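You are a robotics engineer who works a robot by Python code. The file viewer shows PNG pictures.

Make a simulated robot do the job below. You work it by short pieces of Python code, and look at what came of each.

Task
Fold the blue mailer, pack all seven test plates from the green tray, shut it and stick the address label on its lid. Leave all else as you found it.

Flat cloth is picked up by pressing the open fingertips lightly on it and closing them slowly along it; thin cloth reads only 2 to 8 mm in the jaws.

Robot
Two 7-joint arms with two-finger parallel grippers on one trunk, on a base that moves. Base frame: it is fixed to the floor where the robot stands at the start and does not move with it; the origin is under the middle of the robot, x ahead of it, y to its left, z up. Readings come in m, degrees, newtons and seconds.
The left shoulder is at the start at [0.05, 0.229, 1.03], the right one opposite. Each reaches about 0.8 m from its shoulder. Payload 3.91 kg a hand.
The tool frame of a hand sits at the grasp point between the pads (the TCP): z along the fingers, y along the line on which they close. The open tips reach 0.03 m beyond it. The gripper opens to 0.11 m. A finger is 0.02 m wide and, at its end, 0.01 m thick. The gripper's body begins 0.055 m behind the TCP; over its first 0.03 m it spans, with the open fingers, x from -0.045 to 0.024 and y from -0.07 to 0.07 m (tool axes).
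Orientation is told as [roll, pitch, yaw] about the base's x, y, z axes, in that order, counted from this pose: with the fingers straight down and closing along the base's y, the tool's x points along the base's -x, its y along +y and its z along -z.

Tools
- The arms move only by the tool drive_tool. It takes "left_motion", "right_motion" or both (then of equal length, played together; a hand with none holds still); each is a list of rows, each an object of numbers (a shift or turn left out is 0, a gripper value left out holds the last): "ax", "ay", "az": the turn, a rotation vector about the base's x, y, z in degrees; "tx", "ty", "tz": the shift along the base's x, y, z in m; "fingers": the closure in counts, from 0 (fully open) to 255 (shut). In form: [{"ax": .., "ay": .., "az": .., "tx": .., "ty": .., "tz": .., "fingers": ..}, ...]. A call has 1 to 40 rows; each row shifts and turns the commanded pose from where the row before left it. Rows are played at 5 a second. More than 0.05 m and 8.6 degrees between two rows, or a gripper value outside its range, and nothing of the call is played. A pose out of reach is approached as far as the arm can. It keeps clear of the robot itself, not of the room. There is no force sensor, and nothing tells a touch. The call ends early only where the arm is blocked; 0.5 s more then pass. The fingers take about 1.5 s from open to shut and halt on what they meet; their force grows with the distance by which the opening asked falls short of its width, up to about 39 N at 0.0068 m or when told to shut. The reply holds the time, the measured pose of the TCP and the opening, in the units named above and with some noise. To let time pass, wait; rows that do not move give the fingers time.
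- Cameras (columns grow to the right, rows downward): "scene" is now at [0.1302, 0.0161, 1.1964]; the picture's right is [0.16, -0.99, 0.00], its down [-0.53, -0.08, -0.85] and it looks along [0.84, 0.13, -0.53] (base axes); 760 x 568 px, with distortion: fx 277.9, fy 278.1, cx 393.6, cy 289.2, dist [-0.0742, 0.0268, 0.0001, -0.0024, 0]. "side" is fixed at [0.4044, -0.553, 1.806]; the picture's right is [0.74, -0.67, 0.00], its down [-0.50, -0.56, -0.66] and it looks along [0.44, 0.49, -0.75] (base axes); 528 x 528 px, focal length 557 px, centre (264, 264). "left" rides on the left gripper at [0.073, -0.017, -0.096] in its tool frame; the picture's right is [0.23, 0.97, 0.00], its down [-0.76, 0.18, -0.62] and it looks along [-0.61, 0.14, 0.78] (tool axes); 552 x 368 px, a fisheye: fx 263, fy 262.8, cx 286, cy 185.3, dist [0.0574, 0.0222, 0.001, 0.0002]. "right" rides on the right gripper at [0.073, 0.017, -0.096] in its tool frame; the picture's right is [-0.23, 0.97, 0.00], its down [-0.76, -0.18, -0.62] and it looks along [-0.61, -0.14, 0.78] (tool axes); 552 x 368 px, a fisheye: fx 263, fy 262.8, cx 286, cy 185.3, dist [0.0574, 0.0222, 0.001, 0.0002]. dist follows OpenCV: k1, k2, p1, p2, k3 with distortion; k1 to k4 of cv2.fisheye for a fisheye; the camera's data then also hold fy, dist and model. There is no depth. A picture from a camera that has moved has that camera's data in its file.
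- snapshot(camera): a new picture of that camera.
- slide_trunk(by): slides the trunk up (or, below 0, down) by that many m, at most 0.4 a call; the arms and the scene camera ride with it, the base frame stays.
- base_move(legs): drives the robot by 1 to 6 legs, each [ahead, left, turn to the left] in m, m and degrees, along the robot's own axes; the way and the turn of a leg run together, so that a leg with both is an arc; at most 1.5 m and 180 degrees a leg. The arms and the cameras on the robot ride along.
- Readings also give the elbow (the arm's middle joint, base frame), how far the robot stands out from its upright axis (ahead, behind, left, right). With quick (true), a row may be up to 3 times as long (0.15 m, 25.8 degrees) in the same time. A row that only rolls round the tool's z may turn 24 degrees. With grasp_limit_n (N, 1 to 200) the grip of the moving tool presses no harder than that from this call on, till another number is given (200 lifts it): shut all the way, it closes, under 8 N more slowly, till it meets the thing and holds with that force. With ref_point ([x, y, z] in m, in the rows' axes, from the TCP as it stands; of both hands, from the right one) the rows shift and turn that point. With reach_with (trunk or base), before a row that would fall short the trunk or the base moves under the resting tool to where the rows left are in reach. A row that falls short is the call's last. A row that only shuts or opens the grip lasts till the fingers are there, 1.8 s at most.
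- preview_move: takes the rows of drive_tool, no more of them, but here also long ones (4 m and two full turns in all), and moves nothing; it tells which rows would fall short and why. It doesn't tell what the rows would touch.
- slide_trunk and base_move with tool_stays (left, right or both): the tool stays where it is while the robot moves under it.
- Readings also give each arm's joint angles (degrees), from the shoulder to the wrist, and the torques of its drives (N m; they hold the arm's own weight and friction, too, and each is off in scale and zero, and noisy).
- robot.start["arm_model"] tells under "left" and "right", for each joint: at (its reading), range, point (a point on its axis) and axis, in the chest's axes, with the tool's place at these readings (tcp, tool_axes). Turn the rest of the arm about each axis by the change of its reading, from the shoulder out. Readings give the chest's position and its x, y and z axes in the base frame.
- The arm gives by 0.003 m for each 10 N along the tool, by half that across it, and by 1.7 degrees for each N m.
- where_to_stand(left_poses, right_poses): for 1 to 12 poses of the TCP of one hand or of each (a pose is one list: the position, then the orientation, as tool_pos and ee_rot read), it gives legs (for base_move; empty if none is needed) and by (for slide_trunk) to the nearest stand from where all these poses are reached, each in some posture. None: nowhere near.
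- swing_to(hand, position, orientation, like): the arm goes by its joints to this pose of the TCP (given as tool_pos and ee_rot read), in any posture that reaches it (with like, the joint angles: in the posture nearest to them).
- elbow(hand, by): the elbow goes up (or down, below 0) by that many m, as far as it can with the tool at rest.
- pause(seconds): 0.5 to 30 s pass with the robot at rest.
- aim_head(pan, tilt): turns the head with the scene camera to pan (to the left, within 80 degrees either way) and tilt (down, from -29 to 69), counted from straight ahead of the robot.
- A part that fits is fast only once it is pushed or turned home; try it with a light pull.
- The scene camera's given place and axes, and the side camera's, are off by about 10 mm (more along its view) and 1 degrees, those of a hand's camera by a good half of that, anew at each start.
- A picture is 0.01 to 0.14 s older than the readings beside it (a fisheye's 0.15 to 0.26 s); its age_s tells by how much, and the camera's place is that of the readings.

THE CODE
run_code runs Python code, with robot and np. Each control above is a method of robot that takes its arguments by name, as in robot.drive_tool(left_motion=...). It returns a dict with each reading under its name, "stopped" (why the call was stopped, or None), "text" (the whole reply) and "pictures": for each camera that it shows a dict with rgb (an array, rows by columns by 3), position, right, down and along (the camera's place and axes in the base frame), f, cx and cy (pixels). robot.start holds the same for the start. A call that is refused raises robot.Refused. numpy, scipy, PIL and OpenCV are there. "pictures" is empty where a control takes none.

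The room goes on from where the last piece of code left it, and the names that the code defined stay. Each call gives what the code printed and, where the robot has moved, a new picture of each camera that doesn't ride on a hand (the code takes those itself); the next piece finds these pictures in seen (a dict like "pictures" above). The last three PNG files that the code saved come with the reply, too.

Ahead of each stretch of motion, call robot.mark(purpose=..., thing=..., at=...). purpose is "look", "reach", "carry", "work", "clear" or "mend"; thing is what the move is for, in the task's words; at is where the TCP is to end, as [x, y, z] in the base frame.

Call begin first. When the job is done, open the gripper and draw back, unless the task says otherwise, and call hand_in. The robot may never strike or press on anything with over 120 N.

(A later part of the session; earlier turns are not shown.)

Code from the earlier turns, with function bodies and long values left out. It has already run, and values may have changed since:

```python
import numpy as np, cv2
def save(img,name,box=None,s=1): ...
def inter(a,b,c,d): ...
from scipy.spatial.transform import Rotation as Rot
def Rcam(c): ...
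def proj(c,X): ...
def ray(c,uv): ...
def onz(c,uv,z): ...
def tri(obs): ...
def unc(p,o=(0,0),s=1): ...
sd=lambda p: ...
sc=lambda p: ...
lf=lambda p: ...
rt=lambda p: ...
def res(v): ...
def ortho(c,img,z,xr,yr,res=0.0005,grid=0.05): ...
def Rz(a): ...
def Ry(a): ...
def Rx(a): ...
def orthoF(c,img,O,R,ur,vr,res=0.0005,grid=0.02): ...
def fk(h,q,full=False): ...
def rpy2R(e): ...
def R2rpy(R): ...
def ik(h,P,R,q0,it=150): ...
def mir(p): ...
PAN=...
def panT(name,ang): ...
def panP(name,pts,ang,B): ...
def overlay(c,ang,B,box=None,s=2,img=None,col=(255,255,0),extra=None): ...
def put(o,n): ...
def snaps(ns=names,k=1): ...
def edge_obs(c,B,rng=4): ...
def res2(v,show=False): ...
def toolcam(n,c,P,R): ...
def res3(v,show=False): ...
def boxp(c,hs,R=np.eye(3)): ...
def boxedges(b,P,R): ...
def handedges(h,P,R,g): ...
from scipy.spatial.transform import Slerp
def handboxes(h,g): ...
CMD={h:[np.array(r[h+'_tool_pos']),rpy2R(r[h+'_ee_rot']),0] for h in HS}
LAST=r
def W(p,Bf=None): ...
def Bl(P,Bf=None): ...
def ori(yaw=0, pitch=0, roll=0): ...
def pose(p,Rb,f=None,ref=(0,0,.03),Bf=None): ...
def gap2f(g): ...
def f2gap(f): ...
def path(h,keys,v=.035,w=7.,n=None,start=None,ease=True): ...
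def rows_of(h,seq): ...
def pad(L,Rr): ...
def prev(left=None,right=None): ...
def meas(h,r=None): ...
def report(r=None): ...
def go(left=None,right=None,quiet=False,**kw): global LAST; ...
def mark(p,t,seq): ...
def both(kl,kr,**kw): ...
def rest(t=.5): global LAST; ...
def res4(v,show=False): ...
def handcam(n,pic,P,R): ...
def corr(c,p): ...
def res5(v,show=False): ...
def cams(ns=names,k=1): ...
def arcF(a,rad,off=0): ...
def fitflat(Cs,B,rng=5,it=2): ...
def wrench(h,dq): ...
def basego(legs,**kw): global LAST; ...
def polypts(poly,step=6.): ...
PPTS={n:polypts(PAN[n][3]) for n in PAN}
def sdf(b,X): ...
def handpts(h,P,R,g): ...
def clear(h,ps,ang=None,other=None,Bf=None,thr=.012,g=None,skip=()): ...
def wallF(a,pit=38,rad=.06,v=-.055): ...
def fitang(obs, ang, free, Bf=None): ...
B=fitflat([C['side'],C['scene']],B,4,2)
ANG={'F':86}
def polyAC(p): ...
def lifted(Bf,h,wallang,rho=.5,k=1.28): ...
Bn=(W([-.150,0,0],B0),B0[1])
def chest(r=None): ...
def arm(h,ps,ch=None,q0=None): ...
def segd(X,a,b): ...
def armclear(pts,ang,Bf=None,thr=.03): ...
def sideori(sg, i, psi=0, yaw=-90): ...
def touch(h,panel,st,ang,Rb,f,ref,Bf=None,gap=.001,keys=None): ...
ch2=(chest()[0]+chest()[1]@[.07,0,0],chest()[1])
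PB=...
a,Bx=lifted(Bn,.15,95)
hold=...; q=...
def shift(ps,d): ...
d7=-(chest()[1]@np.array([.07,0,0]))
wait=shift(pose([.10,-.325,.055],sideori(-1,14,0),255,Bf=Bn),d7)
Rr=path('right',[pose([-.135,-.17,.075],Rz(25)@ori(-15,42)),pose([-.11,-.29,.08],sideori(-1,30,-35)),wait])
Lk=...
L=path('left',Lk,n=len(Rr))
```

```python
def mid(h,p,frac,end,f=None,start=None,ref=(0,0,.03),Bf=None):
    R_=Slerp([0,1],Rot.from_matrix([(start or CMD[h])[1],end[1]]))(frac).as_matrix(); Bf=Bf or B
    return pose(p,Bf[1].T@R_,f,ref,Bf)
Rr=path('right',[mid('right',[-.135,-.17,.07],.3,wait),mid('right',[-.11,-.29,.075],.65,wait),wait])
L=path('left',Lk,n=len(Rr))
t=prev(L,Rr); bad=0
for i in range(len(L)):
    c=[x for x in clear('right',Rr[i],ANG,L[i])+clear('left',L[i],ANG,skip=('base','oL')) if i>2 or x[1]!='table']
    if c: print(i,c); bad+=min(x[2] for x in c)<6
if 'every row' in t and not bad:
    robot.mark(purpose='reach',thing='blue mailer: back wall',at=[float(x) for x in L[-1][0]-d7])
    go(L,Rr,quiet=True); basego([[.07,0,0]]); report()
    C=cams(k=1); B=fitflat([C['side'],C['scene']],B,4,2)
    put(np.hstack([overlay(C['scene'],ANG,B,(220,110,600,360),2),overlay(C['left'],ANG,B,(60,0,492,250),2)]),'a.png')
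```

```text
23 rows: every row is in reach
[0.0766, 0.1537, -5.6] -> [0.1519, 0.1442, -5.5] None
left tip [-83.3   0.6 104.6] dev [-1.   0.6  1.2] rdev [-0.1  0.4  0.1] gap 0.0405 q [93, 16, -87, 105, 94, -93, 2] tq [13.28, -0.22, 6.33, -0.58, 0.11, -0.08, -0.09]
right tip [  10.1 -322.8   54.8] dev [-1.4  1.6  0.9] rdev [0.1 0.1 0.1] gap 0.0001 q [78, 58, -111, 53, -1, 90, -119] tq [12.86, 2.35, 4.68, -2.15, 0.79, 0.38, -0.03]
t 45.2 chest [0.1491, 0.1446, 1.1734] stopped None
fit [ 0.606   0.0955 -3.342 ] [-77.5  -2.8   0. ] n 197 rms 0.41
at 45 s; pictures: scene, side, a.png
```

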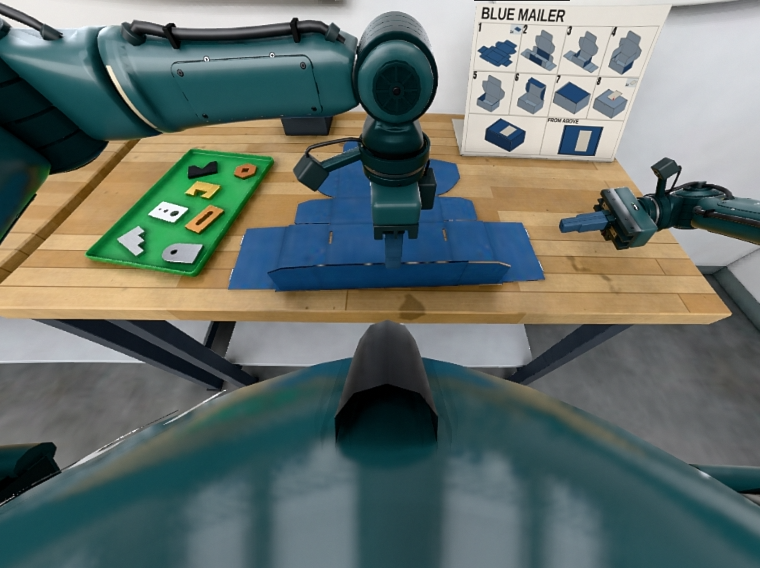

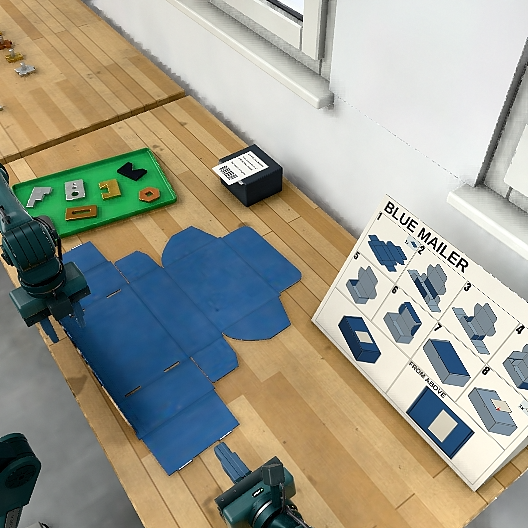

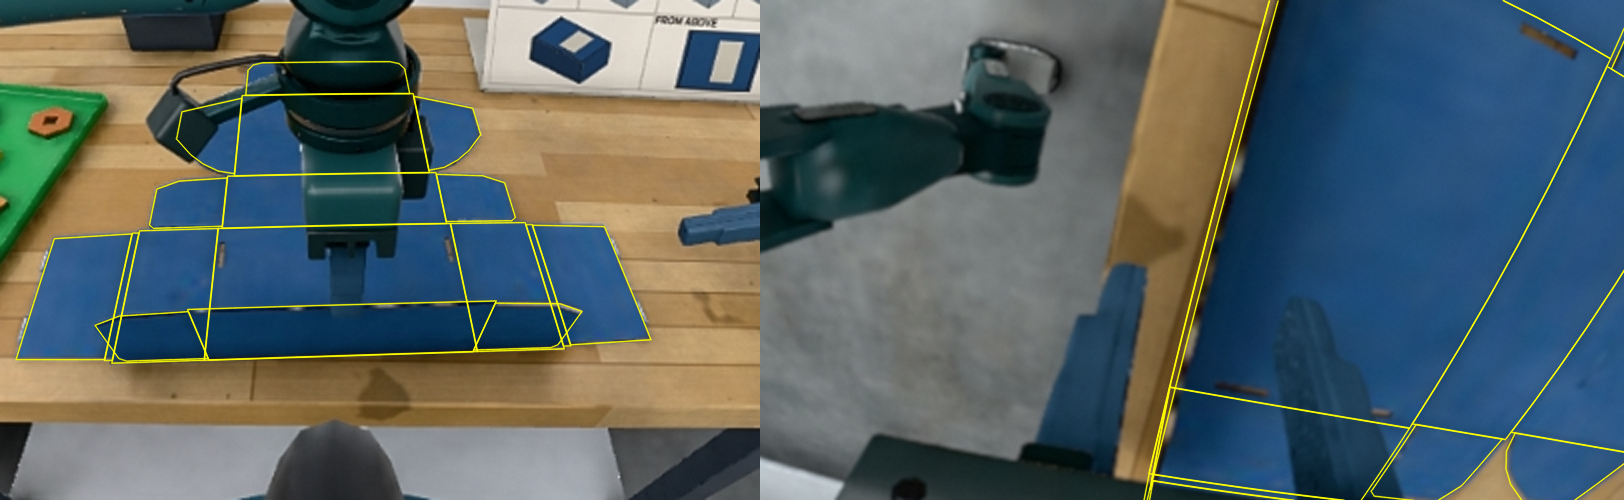

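```python
L=path('left',[pose([-.0825,0,.030],ori(-90),gap2f(.02))],v=.025)
mark('reach','blue mailer: front wall',L)
go(L+[(L[-1][0],L[-1][1],255)],grasp_limit_n=20)
aL,Bx=lifted(Bn,.15,95)
Rw=Ry(5); tip=np.array([-.0795,0,.15])+Rw@np.array([-.001,0,.030])
L=path('left',[pose(tip,Rw@ori(-90),Bf=Bn)],v=.022)
mark('work','blue mailer: back wall',L)
go(L)
C=cams(k=1)
put(np.hstack([overlay(C['scene'],aL,Bx,(200,110,620,370),2),overlay(C['right'],aL,Bx,(60,0,492,260),2)]),'a.png')
put(overlay(C['side'],aL,Bx,(0,200,330,528),2),'b.png')
```

```text
left tip [-85.    0.1  32.6] dev [-2.4  0.1  2.6] rdev [-0.   0.2  0.3] gap 0.0028 q [85, 16, -93, 105, 85, -87, 2] tq [12.96, -0.41, 6.27, -0.1, 0.09, -0.11, -0.1]
right tip [  10.5 -322.8   55.2] dev [-1.4  1.6  1.3] rdev [0.1 0.1 0.1] gap 0.0001 q [77, 58, -111, 52, -1, 90, -120] tq [12.3, 2.41, 4.65, -2.05, 0.77, 0.4, -0.04]
t 47.5 chest [0.1481, 0.1443, 1.1796] stopped None
left tip [-152.7    8.5  182.7] dev [-2.5 -1.9  2.7] rdev [0.  0.4 0.1] gap 0.0028 q [97, 16, -78, 112, 107, -100, 9] tq [12.57, -0.16, 5.78, -1.47, 0.11, -0.08, -0.03]
right tip [  10.6 -322.9   55.1] dev [-1.3  1.5  1.2] rdev [0.1 0.1 0.1] gap 0.0001 q [76, 57, -111, 51, -1, 90, -121] tq [13.14, 2.64, 5.14, -1.94, 0.81, 0.34, 0.02]
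t 49.7 chest [0.148, 0.1444, 1.1837] stopped None
at 50 s; pictures: scene, side, a.png, b.png
```

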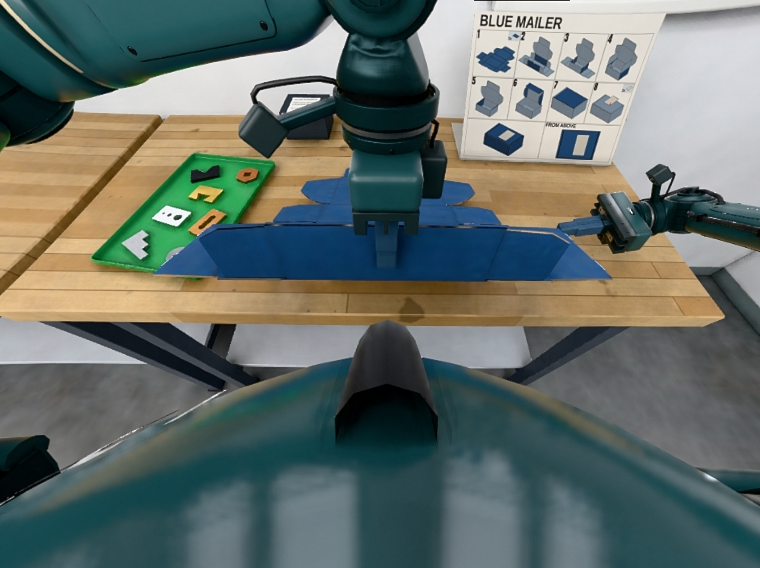

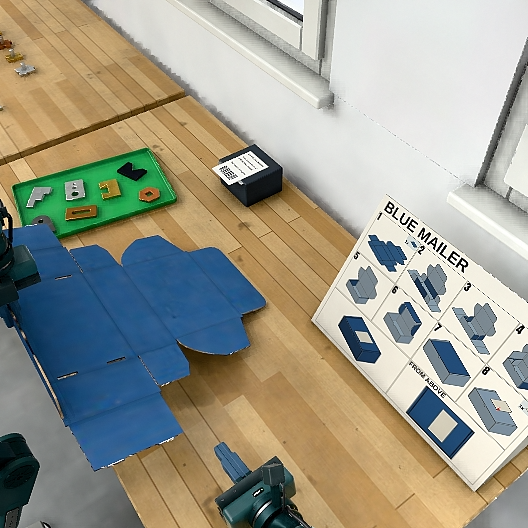

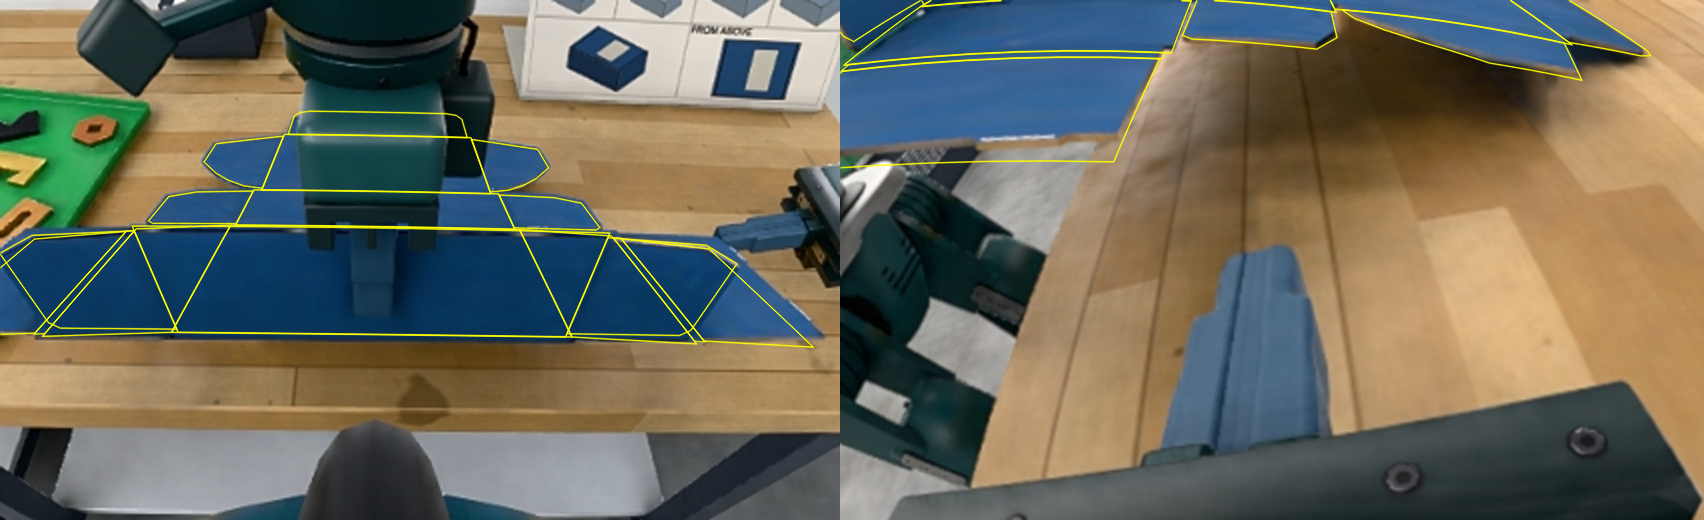

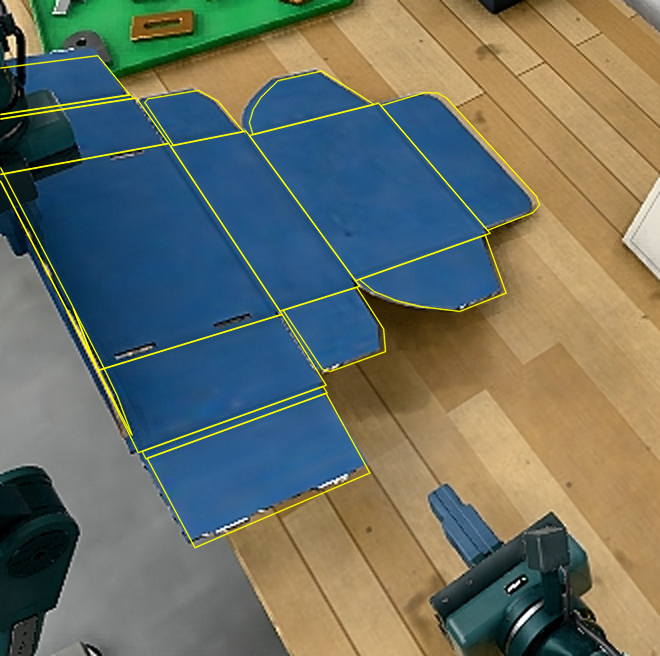

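```python
def resync(h):
    P,R=meas(h); CMD[h][0]=P; CMD[h][1]=R
resync('left'); resync('right')
B=(W([-.0025,-.001,0],Bn),Bn[1]); Bx=(Bx[0]+B[0]-Bn[0],Bx[1])
ent=pose([.140,-.098,.038],sideori(-1,10,8),255)
Rr=path('right',[mid('right',[.135,-.24,.040],.7,ent),ent],v=.025)
prev(None,Rr); q=None; print(Bl(LAST['right_elbow']))
for s in Rr:
    q,e,pts=arm('right',s,None,q); print((Bl(s[0])*1000).round(),clear('right',s,aL,Bf=Bx,thr=.006),armclear(pts,aL,Bx),q.round(),Bl(pts[3]).round(3))
```

```text
12 rows: every row is in reach
[-0.154  -0.4807  0.2528]
[ 105. -347.   61.] [] [] [  76.   57. -111.   51.   -0.   90. -121.] [-0.15  -0.477  0.25 ]
[ 115. -331.   56.] [] [] [  75.   53. -111.   49.    0.   91. -121.] [-0.138 -0.466  0.244]
[ 126. -310.   51.] [] [] [  74.   49. -110.   46.    1.   91. -121.] [-0.124 -0.452  0.237]
[ 134. -289.   48.] [] [] [  74.   46. -110.   44.    2.   91. -121.] [-0.113 -0.439  0.231]
[ 138. -267.   46.] [] [] [  73.   44. -109.   44.    2.   90. -121.] [-0.105 -0.43   0.228]
[ 140. -246.   45.] [] [] [  74.   43. -109.   47.    2.   87. -120.] [-0.102 -0.426  0.229]
[ 141. -223.   44.] [] [] [  74.   42. -109.   49.    2.   84. -120.] [-0.099 -0.422  0.229]
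[ 142. -200.   44.] [] [] [  74.   41. -109.   52.    2.   81. -119.] [-0.094 -0.416  0.228]
[ 143. -177.   44.] [] [] [  74.   39. -109.   53.    2.   78. -119.] [-0.09  -0.41   0.227]
[ 144. -154.   43.] [] [] [  74.   38. -109.   55.    3.   76. -119.] [-0.085 -0.402  0.226]
[ 144. -134.   43.] [('fing-1', 'eBR', 6), ('rail', 'eBR', -5), ('fing1', 'wR', 4), ('rail', 'wR', 1)] [('fore', 'iR', 29)] [  74.   36. -108.   56.    3.   73. -119.] [-0.08  -0.395  0.225]
[ 144. -127.   43.] [('fing-1', 'eBR', 5), ('rail', 'eBR', -9), ('fing1', 'wR', 2), ('rail', 'wR', -4)] [('fore', 'iR', 25)] [  74.   36. -108.   56.    3.   73. -118.] [-0.079 -0.393  0.225]
at 50 s; pictures: scene, side
```

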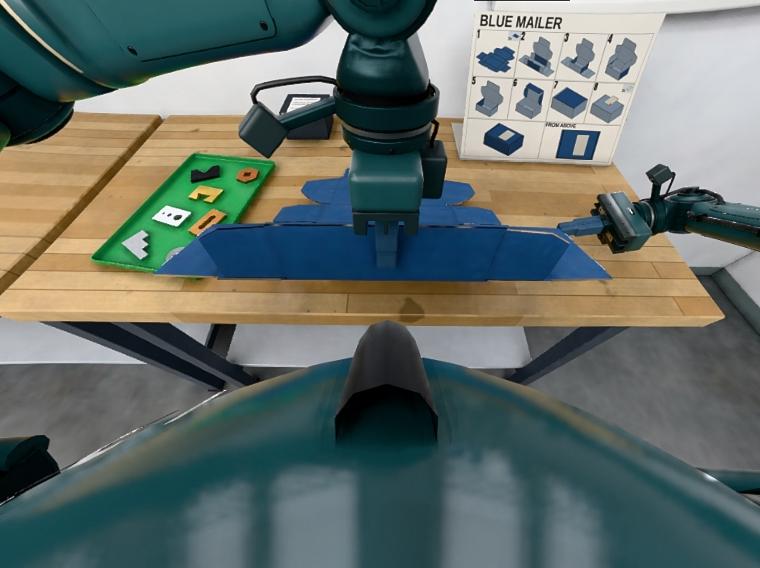

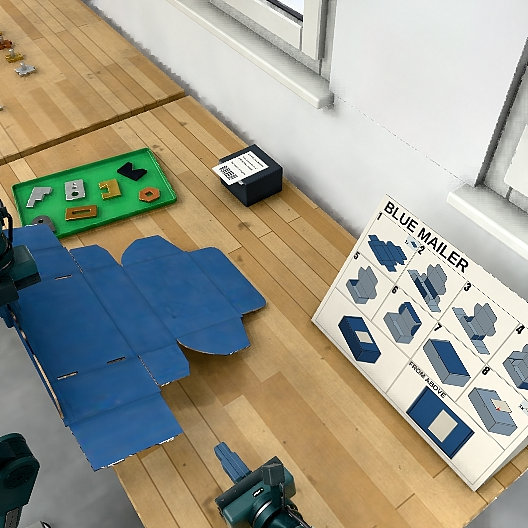

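```python
aL2,Bx2=lifted(B,.183,96)
Rw=Ry(6); tip=np.array([-.0795,0,.18])+Rw@np.array([-.001,0,.0326])
ent=pose([.141,-.098,.035],sideori(-1,10,4),255)
Rr=path('right',[mid('right',[.135,-.24,.038],.7,ent),ent],v=.025)
L=path('left',[pose(tip,Rw@ori(-90))],n=5)
print(clear('right',ent,aL2,Bf=Bx2,thr=.012),armclear(arm('right',ent)[2],aL2,Bx2))
mark('reach','blue mailer: back wall',Rr)
go(L,Rr)
C=cams(k=1)
put(np.hstack([overlay(C['side'],None,Bx2,(40,270,300,528),2),overlay(C['right'],aL2,Bx2,(60,0,492,258),2)]),'a.png')
```

```text
[('rail', 'wR', -4), ('rail', 'table', 7)] [('fore', 'iR', 15)]
left tip [-75.1   2.5 211.5] dev [ 2.   2.5 -1.1] rdev [0.1 0.  0.2] gap 0.0028 q [103, 16, -78, 110, 113, -99, 7] tq [11.61, 0.82, 6.6, -1.2, 0.22, 0.22, -0.37]
right tip [140.  -98.3  34. ] dev [-1.  -0.3 -0.9] rdev [-0.1 -0.   0. ] gap 0.0001 q [73, 38, -107, 60, 3, 67, -119] tq [15.82, 1.84, 5.35, -0.56, 0.63, 0.22, 0.01]
t 52.8 chest [0.1487, 0.1448, 1.1869] stopped None
at 53 s; pictures: scene, side, a.png
```

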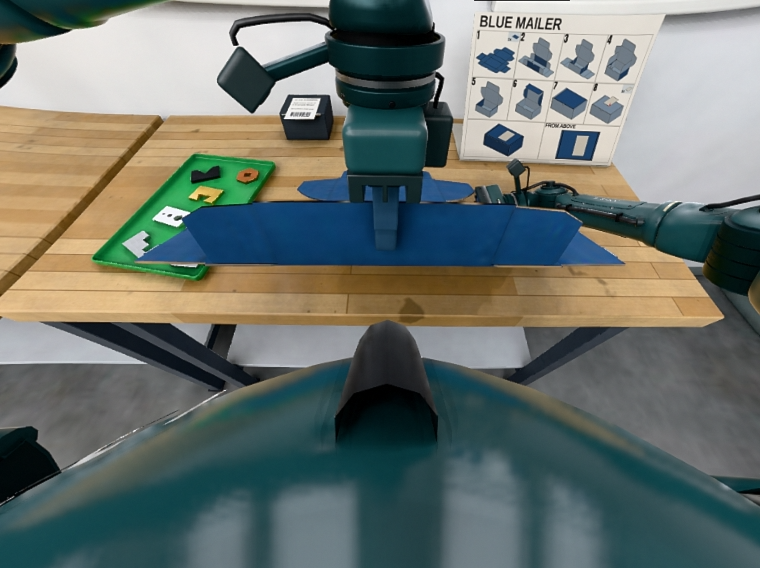

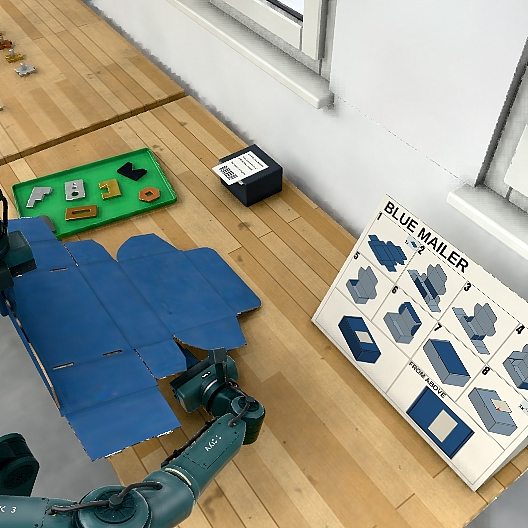

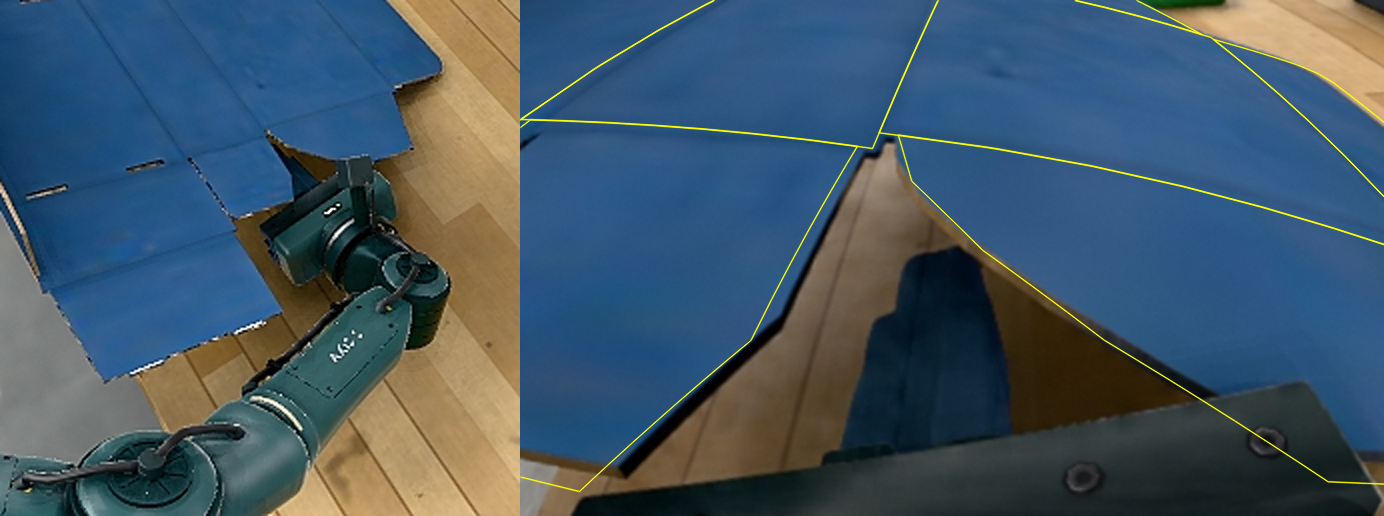

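```python
CMD['left'][0]=CMD['left'][0]+B[1]@np.array([.002,.002,-.001])
L=path('left',[pose([-.0805,0,.033],ori(-90))],v=.022)
mark('work','blue mailer: back wall',L)
go(L)
C=cams(k=1)
put(np.hstack([overlay(C['side'],None,B,(0,220,300,528),2),overlay(C['right'],None,B,(60,0,492,308),2)]),'a.png')
```

```text
left tip [-80.6   0.3  33.5] dev [-0.2  0.5  0.5] rdev [-0.3 -0.3  0.2] gap 0.0028 q [87, 16, -98, 119, 83, -84, 13] tq [11.9, -1.1, 5.36, 0.62, 0.18, -0.21, -0.25]
right tip [139.7 -98.5  33.8] dev [-1.2 -0.5 -1.2] rdev [ 0.  -0.1  0.2] gap 0.0001 q [73, 37, -107, 60, 3, 67, -119] tq [16.78, 1.2, 5.96, -1.1, 0.95, 0.47, 0.05]
t 55.3 chest [0.1486, 0.1441, 1.1868] stopped None
at 55 s; pictures: scene, side, a.png
```

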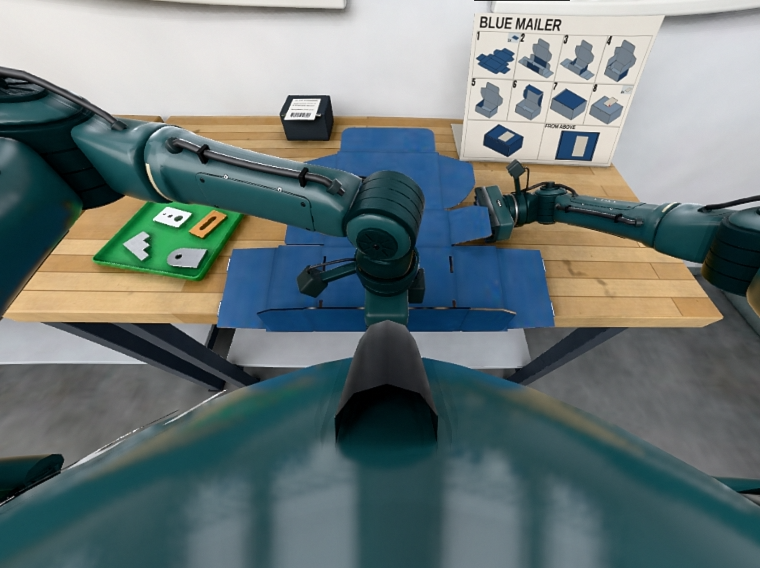

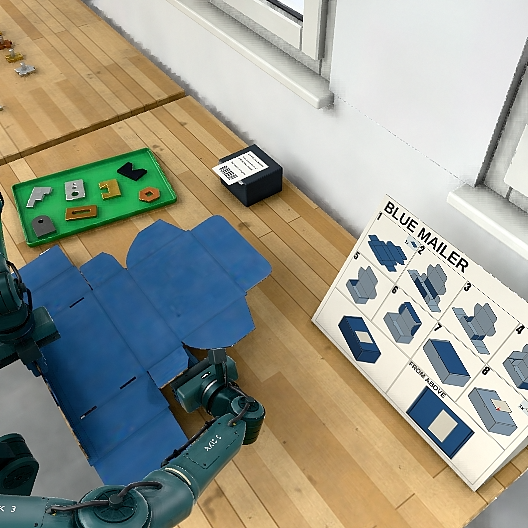

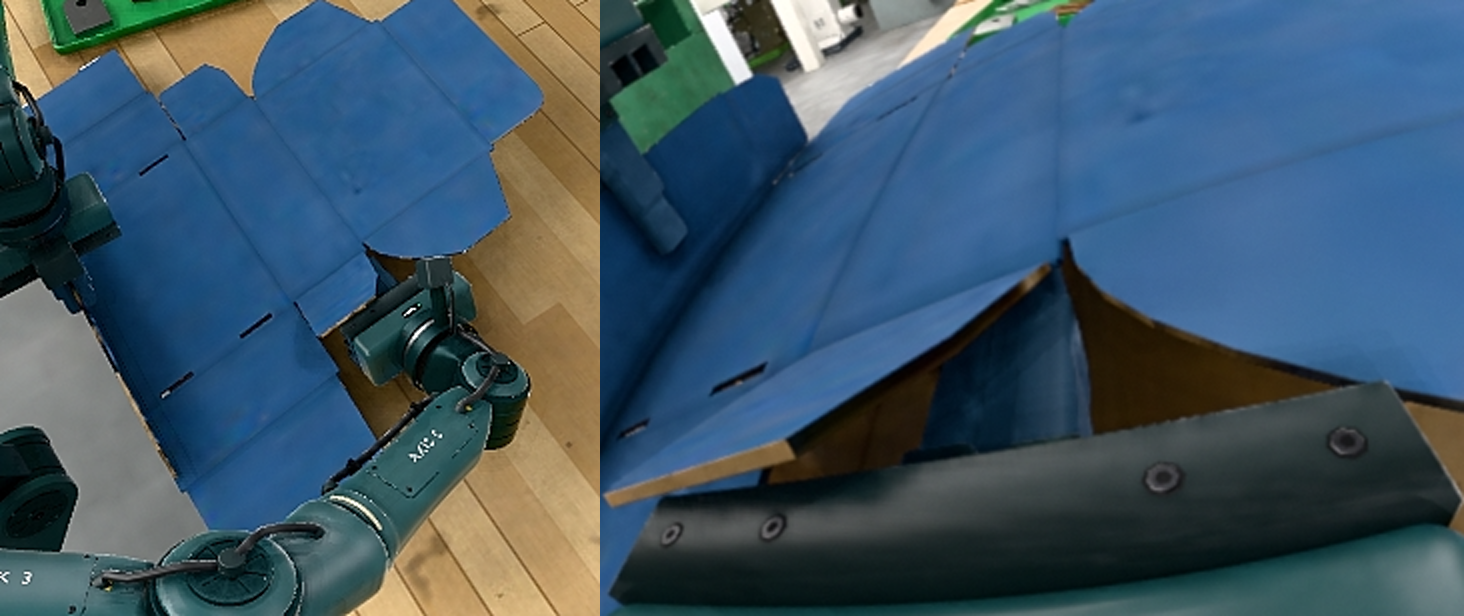

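```python
Rp=Ry(-11); Bt=(W(np.array([-.055,0,0])-Rp@np.array([-.055,0,0])),B[1]@Rp); at=dict(F=86,B=8)
pre=pose([-.012,-.02,.036],ori(0,32),0,ref=(.01,0,.03))
L=[(CMD['left'][0],CMD['left'][1],gap2f(.025))]
L+=path('left',[pose([-.085,0,.095],ori(-88),gap2f(.05)),mid('left',[-.06,-.012,.103],.62,pre,gap2f(.10)),pre],start=L[0])
t=prev(L); bad=0
for i in range(len(L)):
    c=clear('left',L[i],at,CMD['right'],Bf=Bt,thr=.008)
    if c: print(i,c)
```

```text
19 rows: every row is in reach
0 [('tip-1', 'F', -4), ('fing-1', 'F', -7)]
1 [('tip-1', 'F', -3), ('fing-1', 'F', -3)]
2 [('tip-1', 'F', 0)]
at 55 s; pictures: scene, side
```

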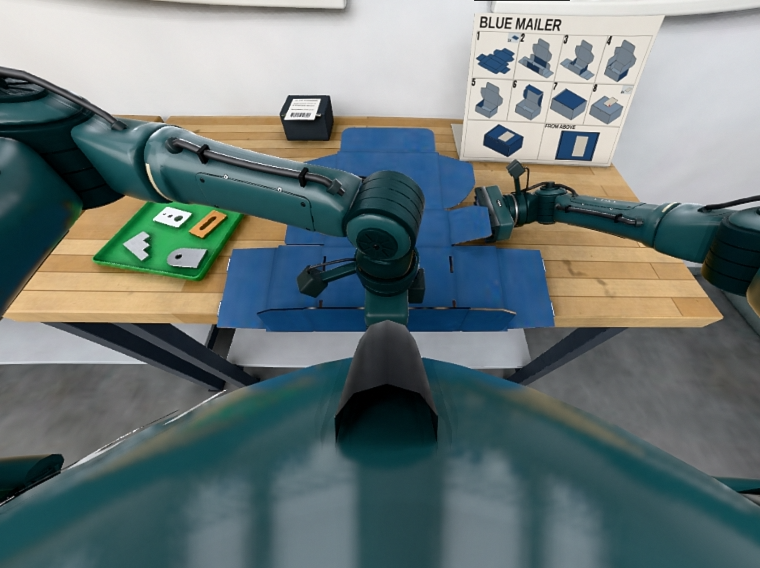

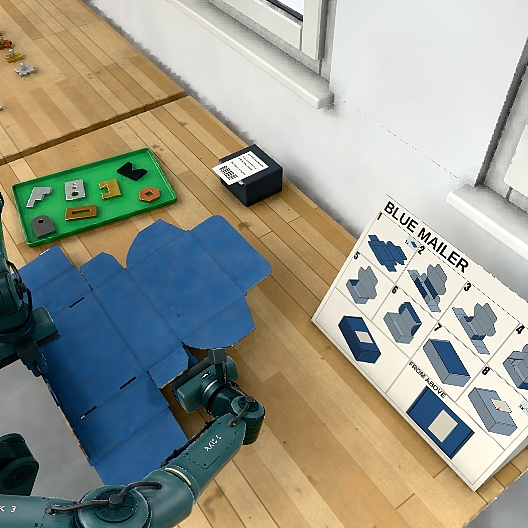

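```python
L=[(CMD['left'][0],CMD['left'][1],gap2f(.05))]
L+=path('left',[pose([-.087,0,.095],ori(-88),gap2f(.06)),mid('left',[-.06,-.012,.103],.62,pre,gap2f(.10)),pre],start=L[0])
mark('reach','blue mailer: base',L)
go(L)
C=cams(k=1)
put(np.hstack([overlay(C['scene'],at,Bt,(200,110,600,370),2),overlay(C['right'],None,B,(60,0,492,260),2)]),'a.png')
```

```text
left tip [-19.6 -23.7  52.7] dev [-16.   -2.4  11.5] rdev [ 1.3  0.  -6.9] gap 0.1099 q [88, 10, -102, 124, 52, -93, 109] tq [7.5, 9.01, -0.29, -10.9, -1.42, -1.28, 3.05]
right tip [143.4 -94.7  33.4] dev [ 2.6  3.4 -1.2] rdev [-0.7 -0.3  0.6] gap 0.0001 q [74, 36, -108, 59, 3, 68, -119] tq [14.83, 2.01, 5.21, 2.44, 0.76, 3.78, 0.05]
t 60.2 chest [0.1475, 0.1448, 1.1839] stopped None
at 60 s; pictures: scene, side, a.png
```

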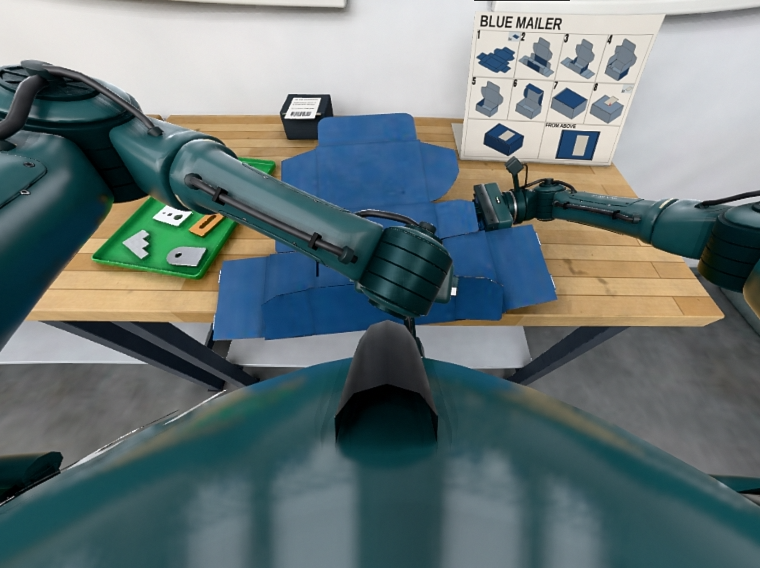

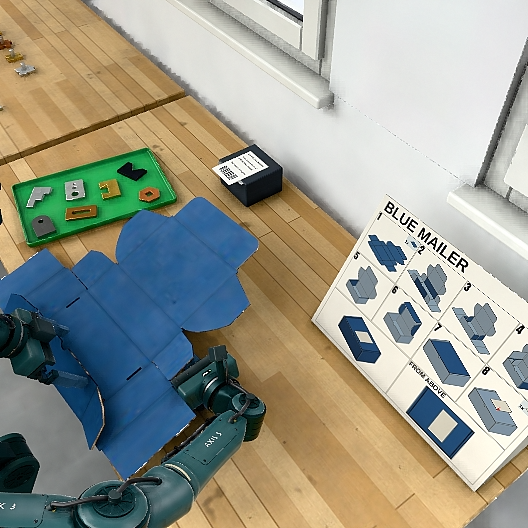

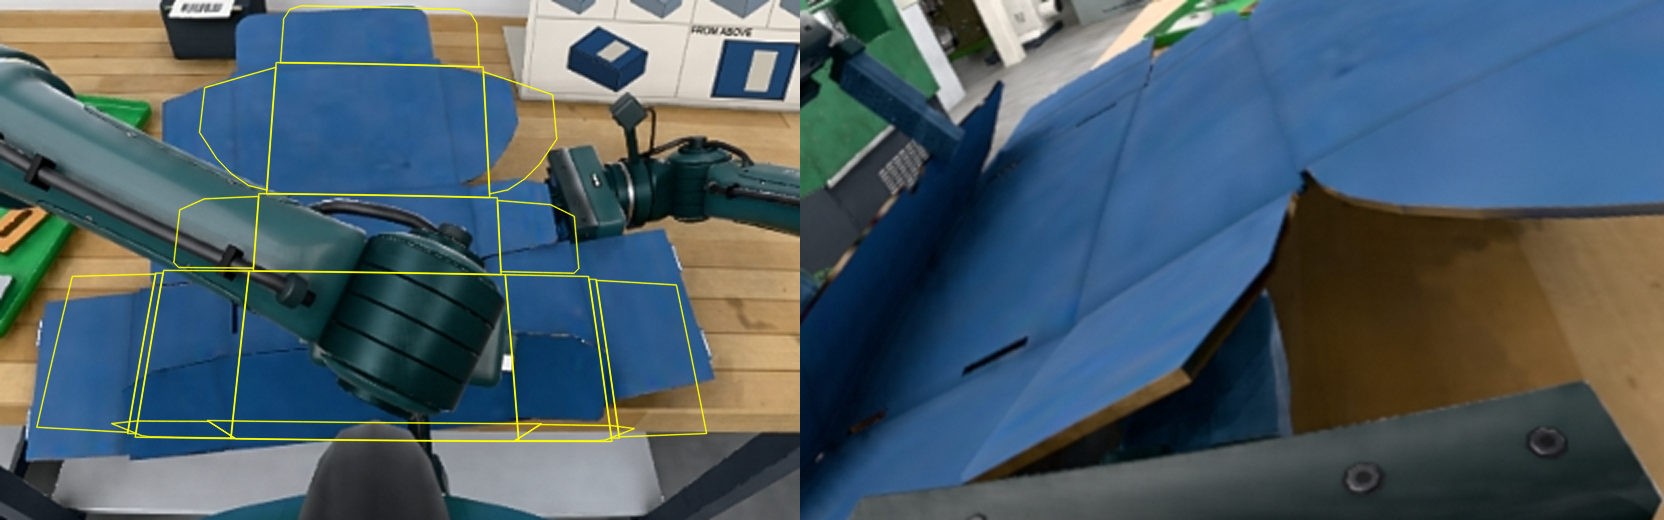

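```python
print(wrench('left',np.array(LAST['left_joint torques'])-np.array([11.5,0,5.3,0,.4,-.3,0])))
put(np.hstack([overlay(C['side'],None,B,(0,270,230,500),3),overlay(C['left'],None,B,(60,0,520,276),2.5)]),'a.png')
```

```text
[ 30.0939  -1.4092 -30.2152]
at 60 s; pictures: a.png
```

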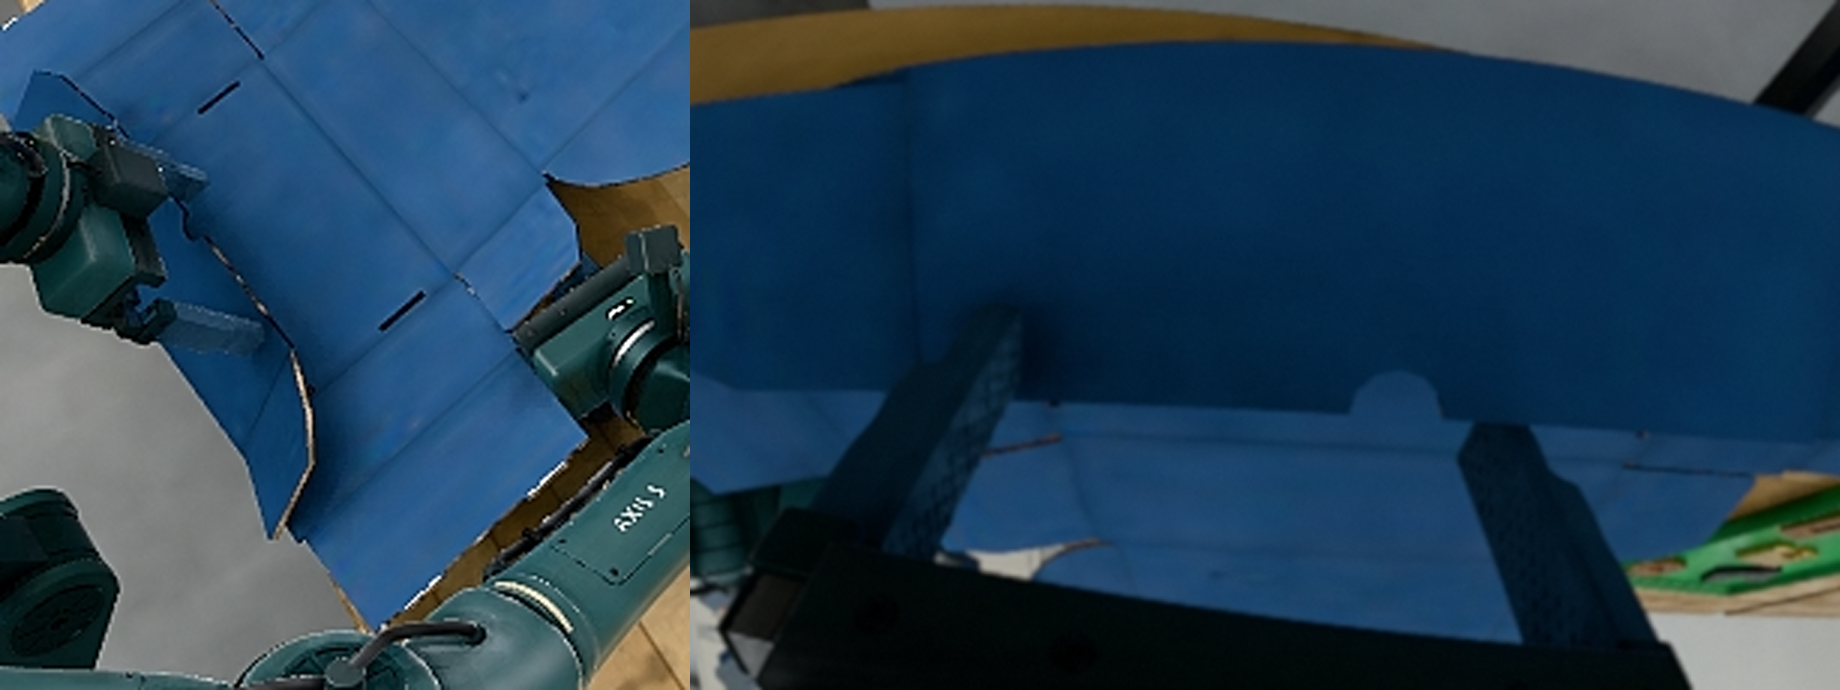

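```python
P,R,_=CMD['left']
k1=(P+B[1]@np.array([-.018,0,.014]),Rz(-16)@R,None)
k2=(P+B[1]@np.array([-.035,0,.085]),Rz(-20)@R,None)
L=path('left',[k1,k2],v=.02,w=5)
mark('mend','blue mailer: front wall',L)
go(L)
C=cams(k=2)
put(np.hstack([overlay(C['scene'],None,B,(200,100,600,360),2),overlay(C['right'],None,B,(60,0,492,260),2)]),'a.png')
put(np.hstack([overlay(C['side'],None,B,(0,190,300,510),2),overlay(C['left'],None,B,(30,0,540,320),2)]),'b.png')
```

```text
left tip [-41.  -26.  128.2] dev [-1.6 -0.5  1.9] rdev [-0.1 -0.2  0.1] gap 0.1086 q [97, 15, -92, 133, 63, -90, 98] tq [11.21, -0.23, 5.42, -0.96, -0.44, -0.17, 0.0]
right tip [140.7 -98.1  34.9] dev [-0.2 -0.  -0. ] rdev [-0.2 -0.   0. ] gap 0.0001 q [74, 38, -108, 61, 3, 67, -118] tq [15.42, 1.72, 5.91, -0.8, 0.87, 0.41, 0.01]
t 62.3 chest [0.1479, 0.1447, 1.181] stopped None
at 63 s; pictures: scene, side, a.png, b.png
```

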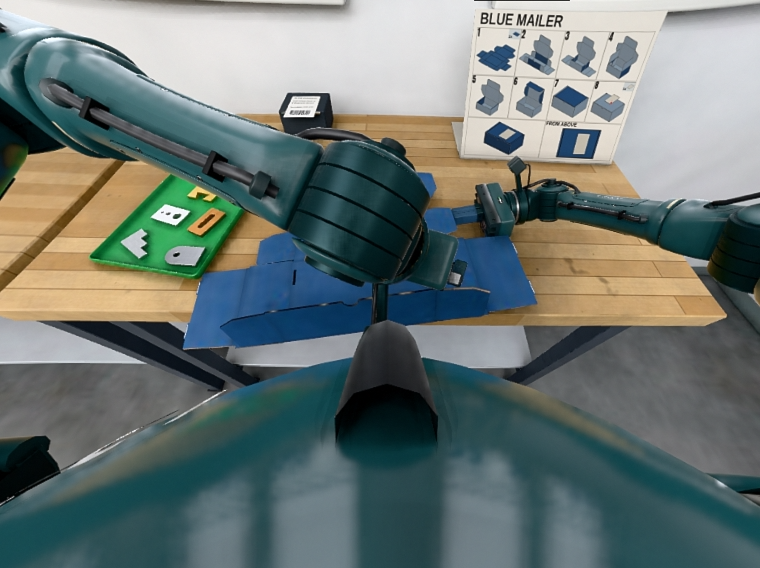

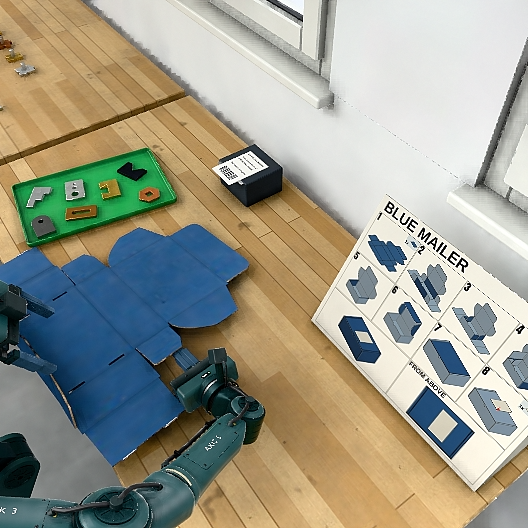

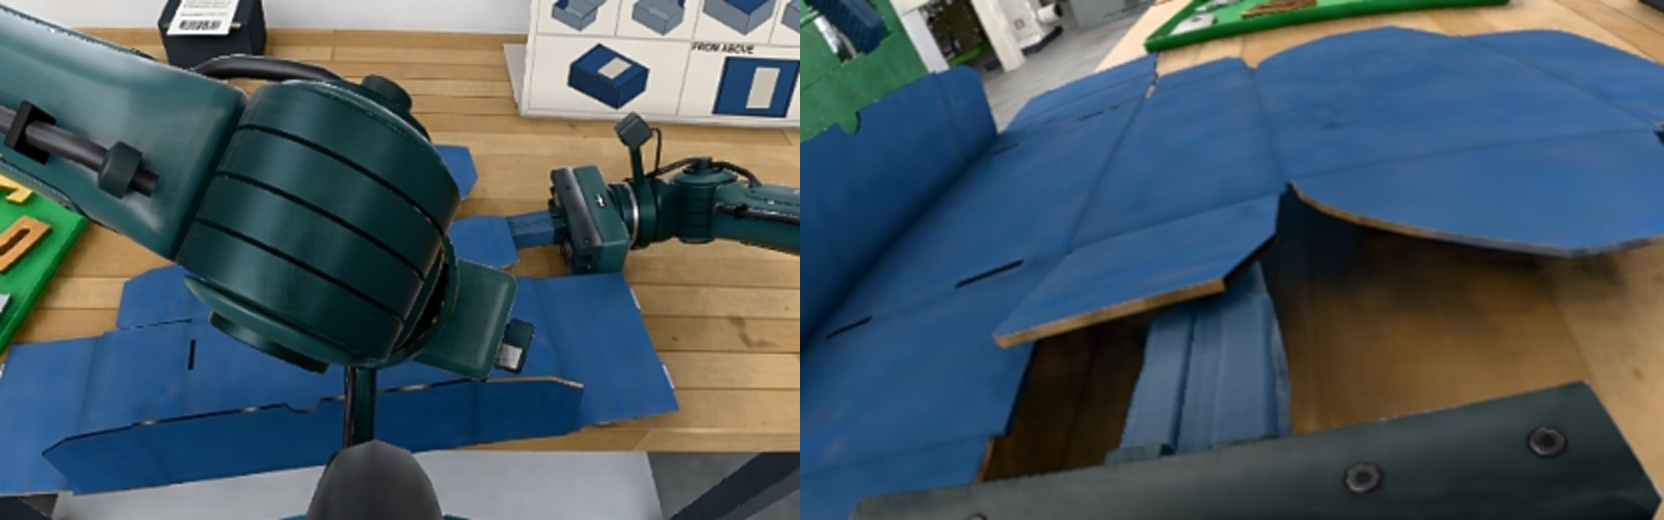

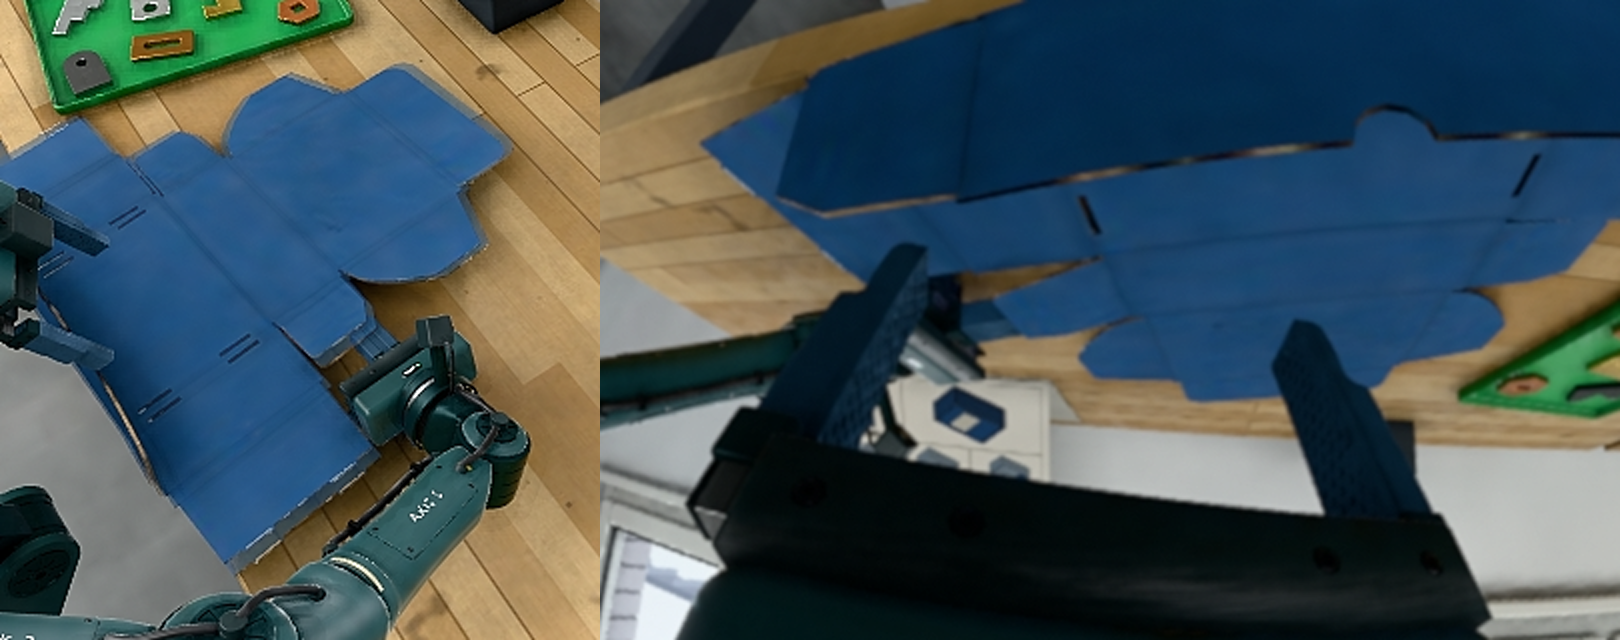

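```python
C=cams(k=2)
put(overlay(C['side'],None,B,(0,190,300,510),3),'a.png')
put(np.hstack([overlay(C['scene'],None,B,(160,140,580,370),2),overlay(C['right'],None,B,(60,0,492,230),2)]),'b.png')
```

```text
at 63 s; pictures: a.png, b.png
```

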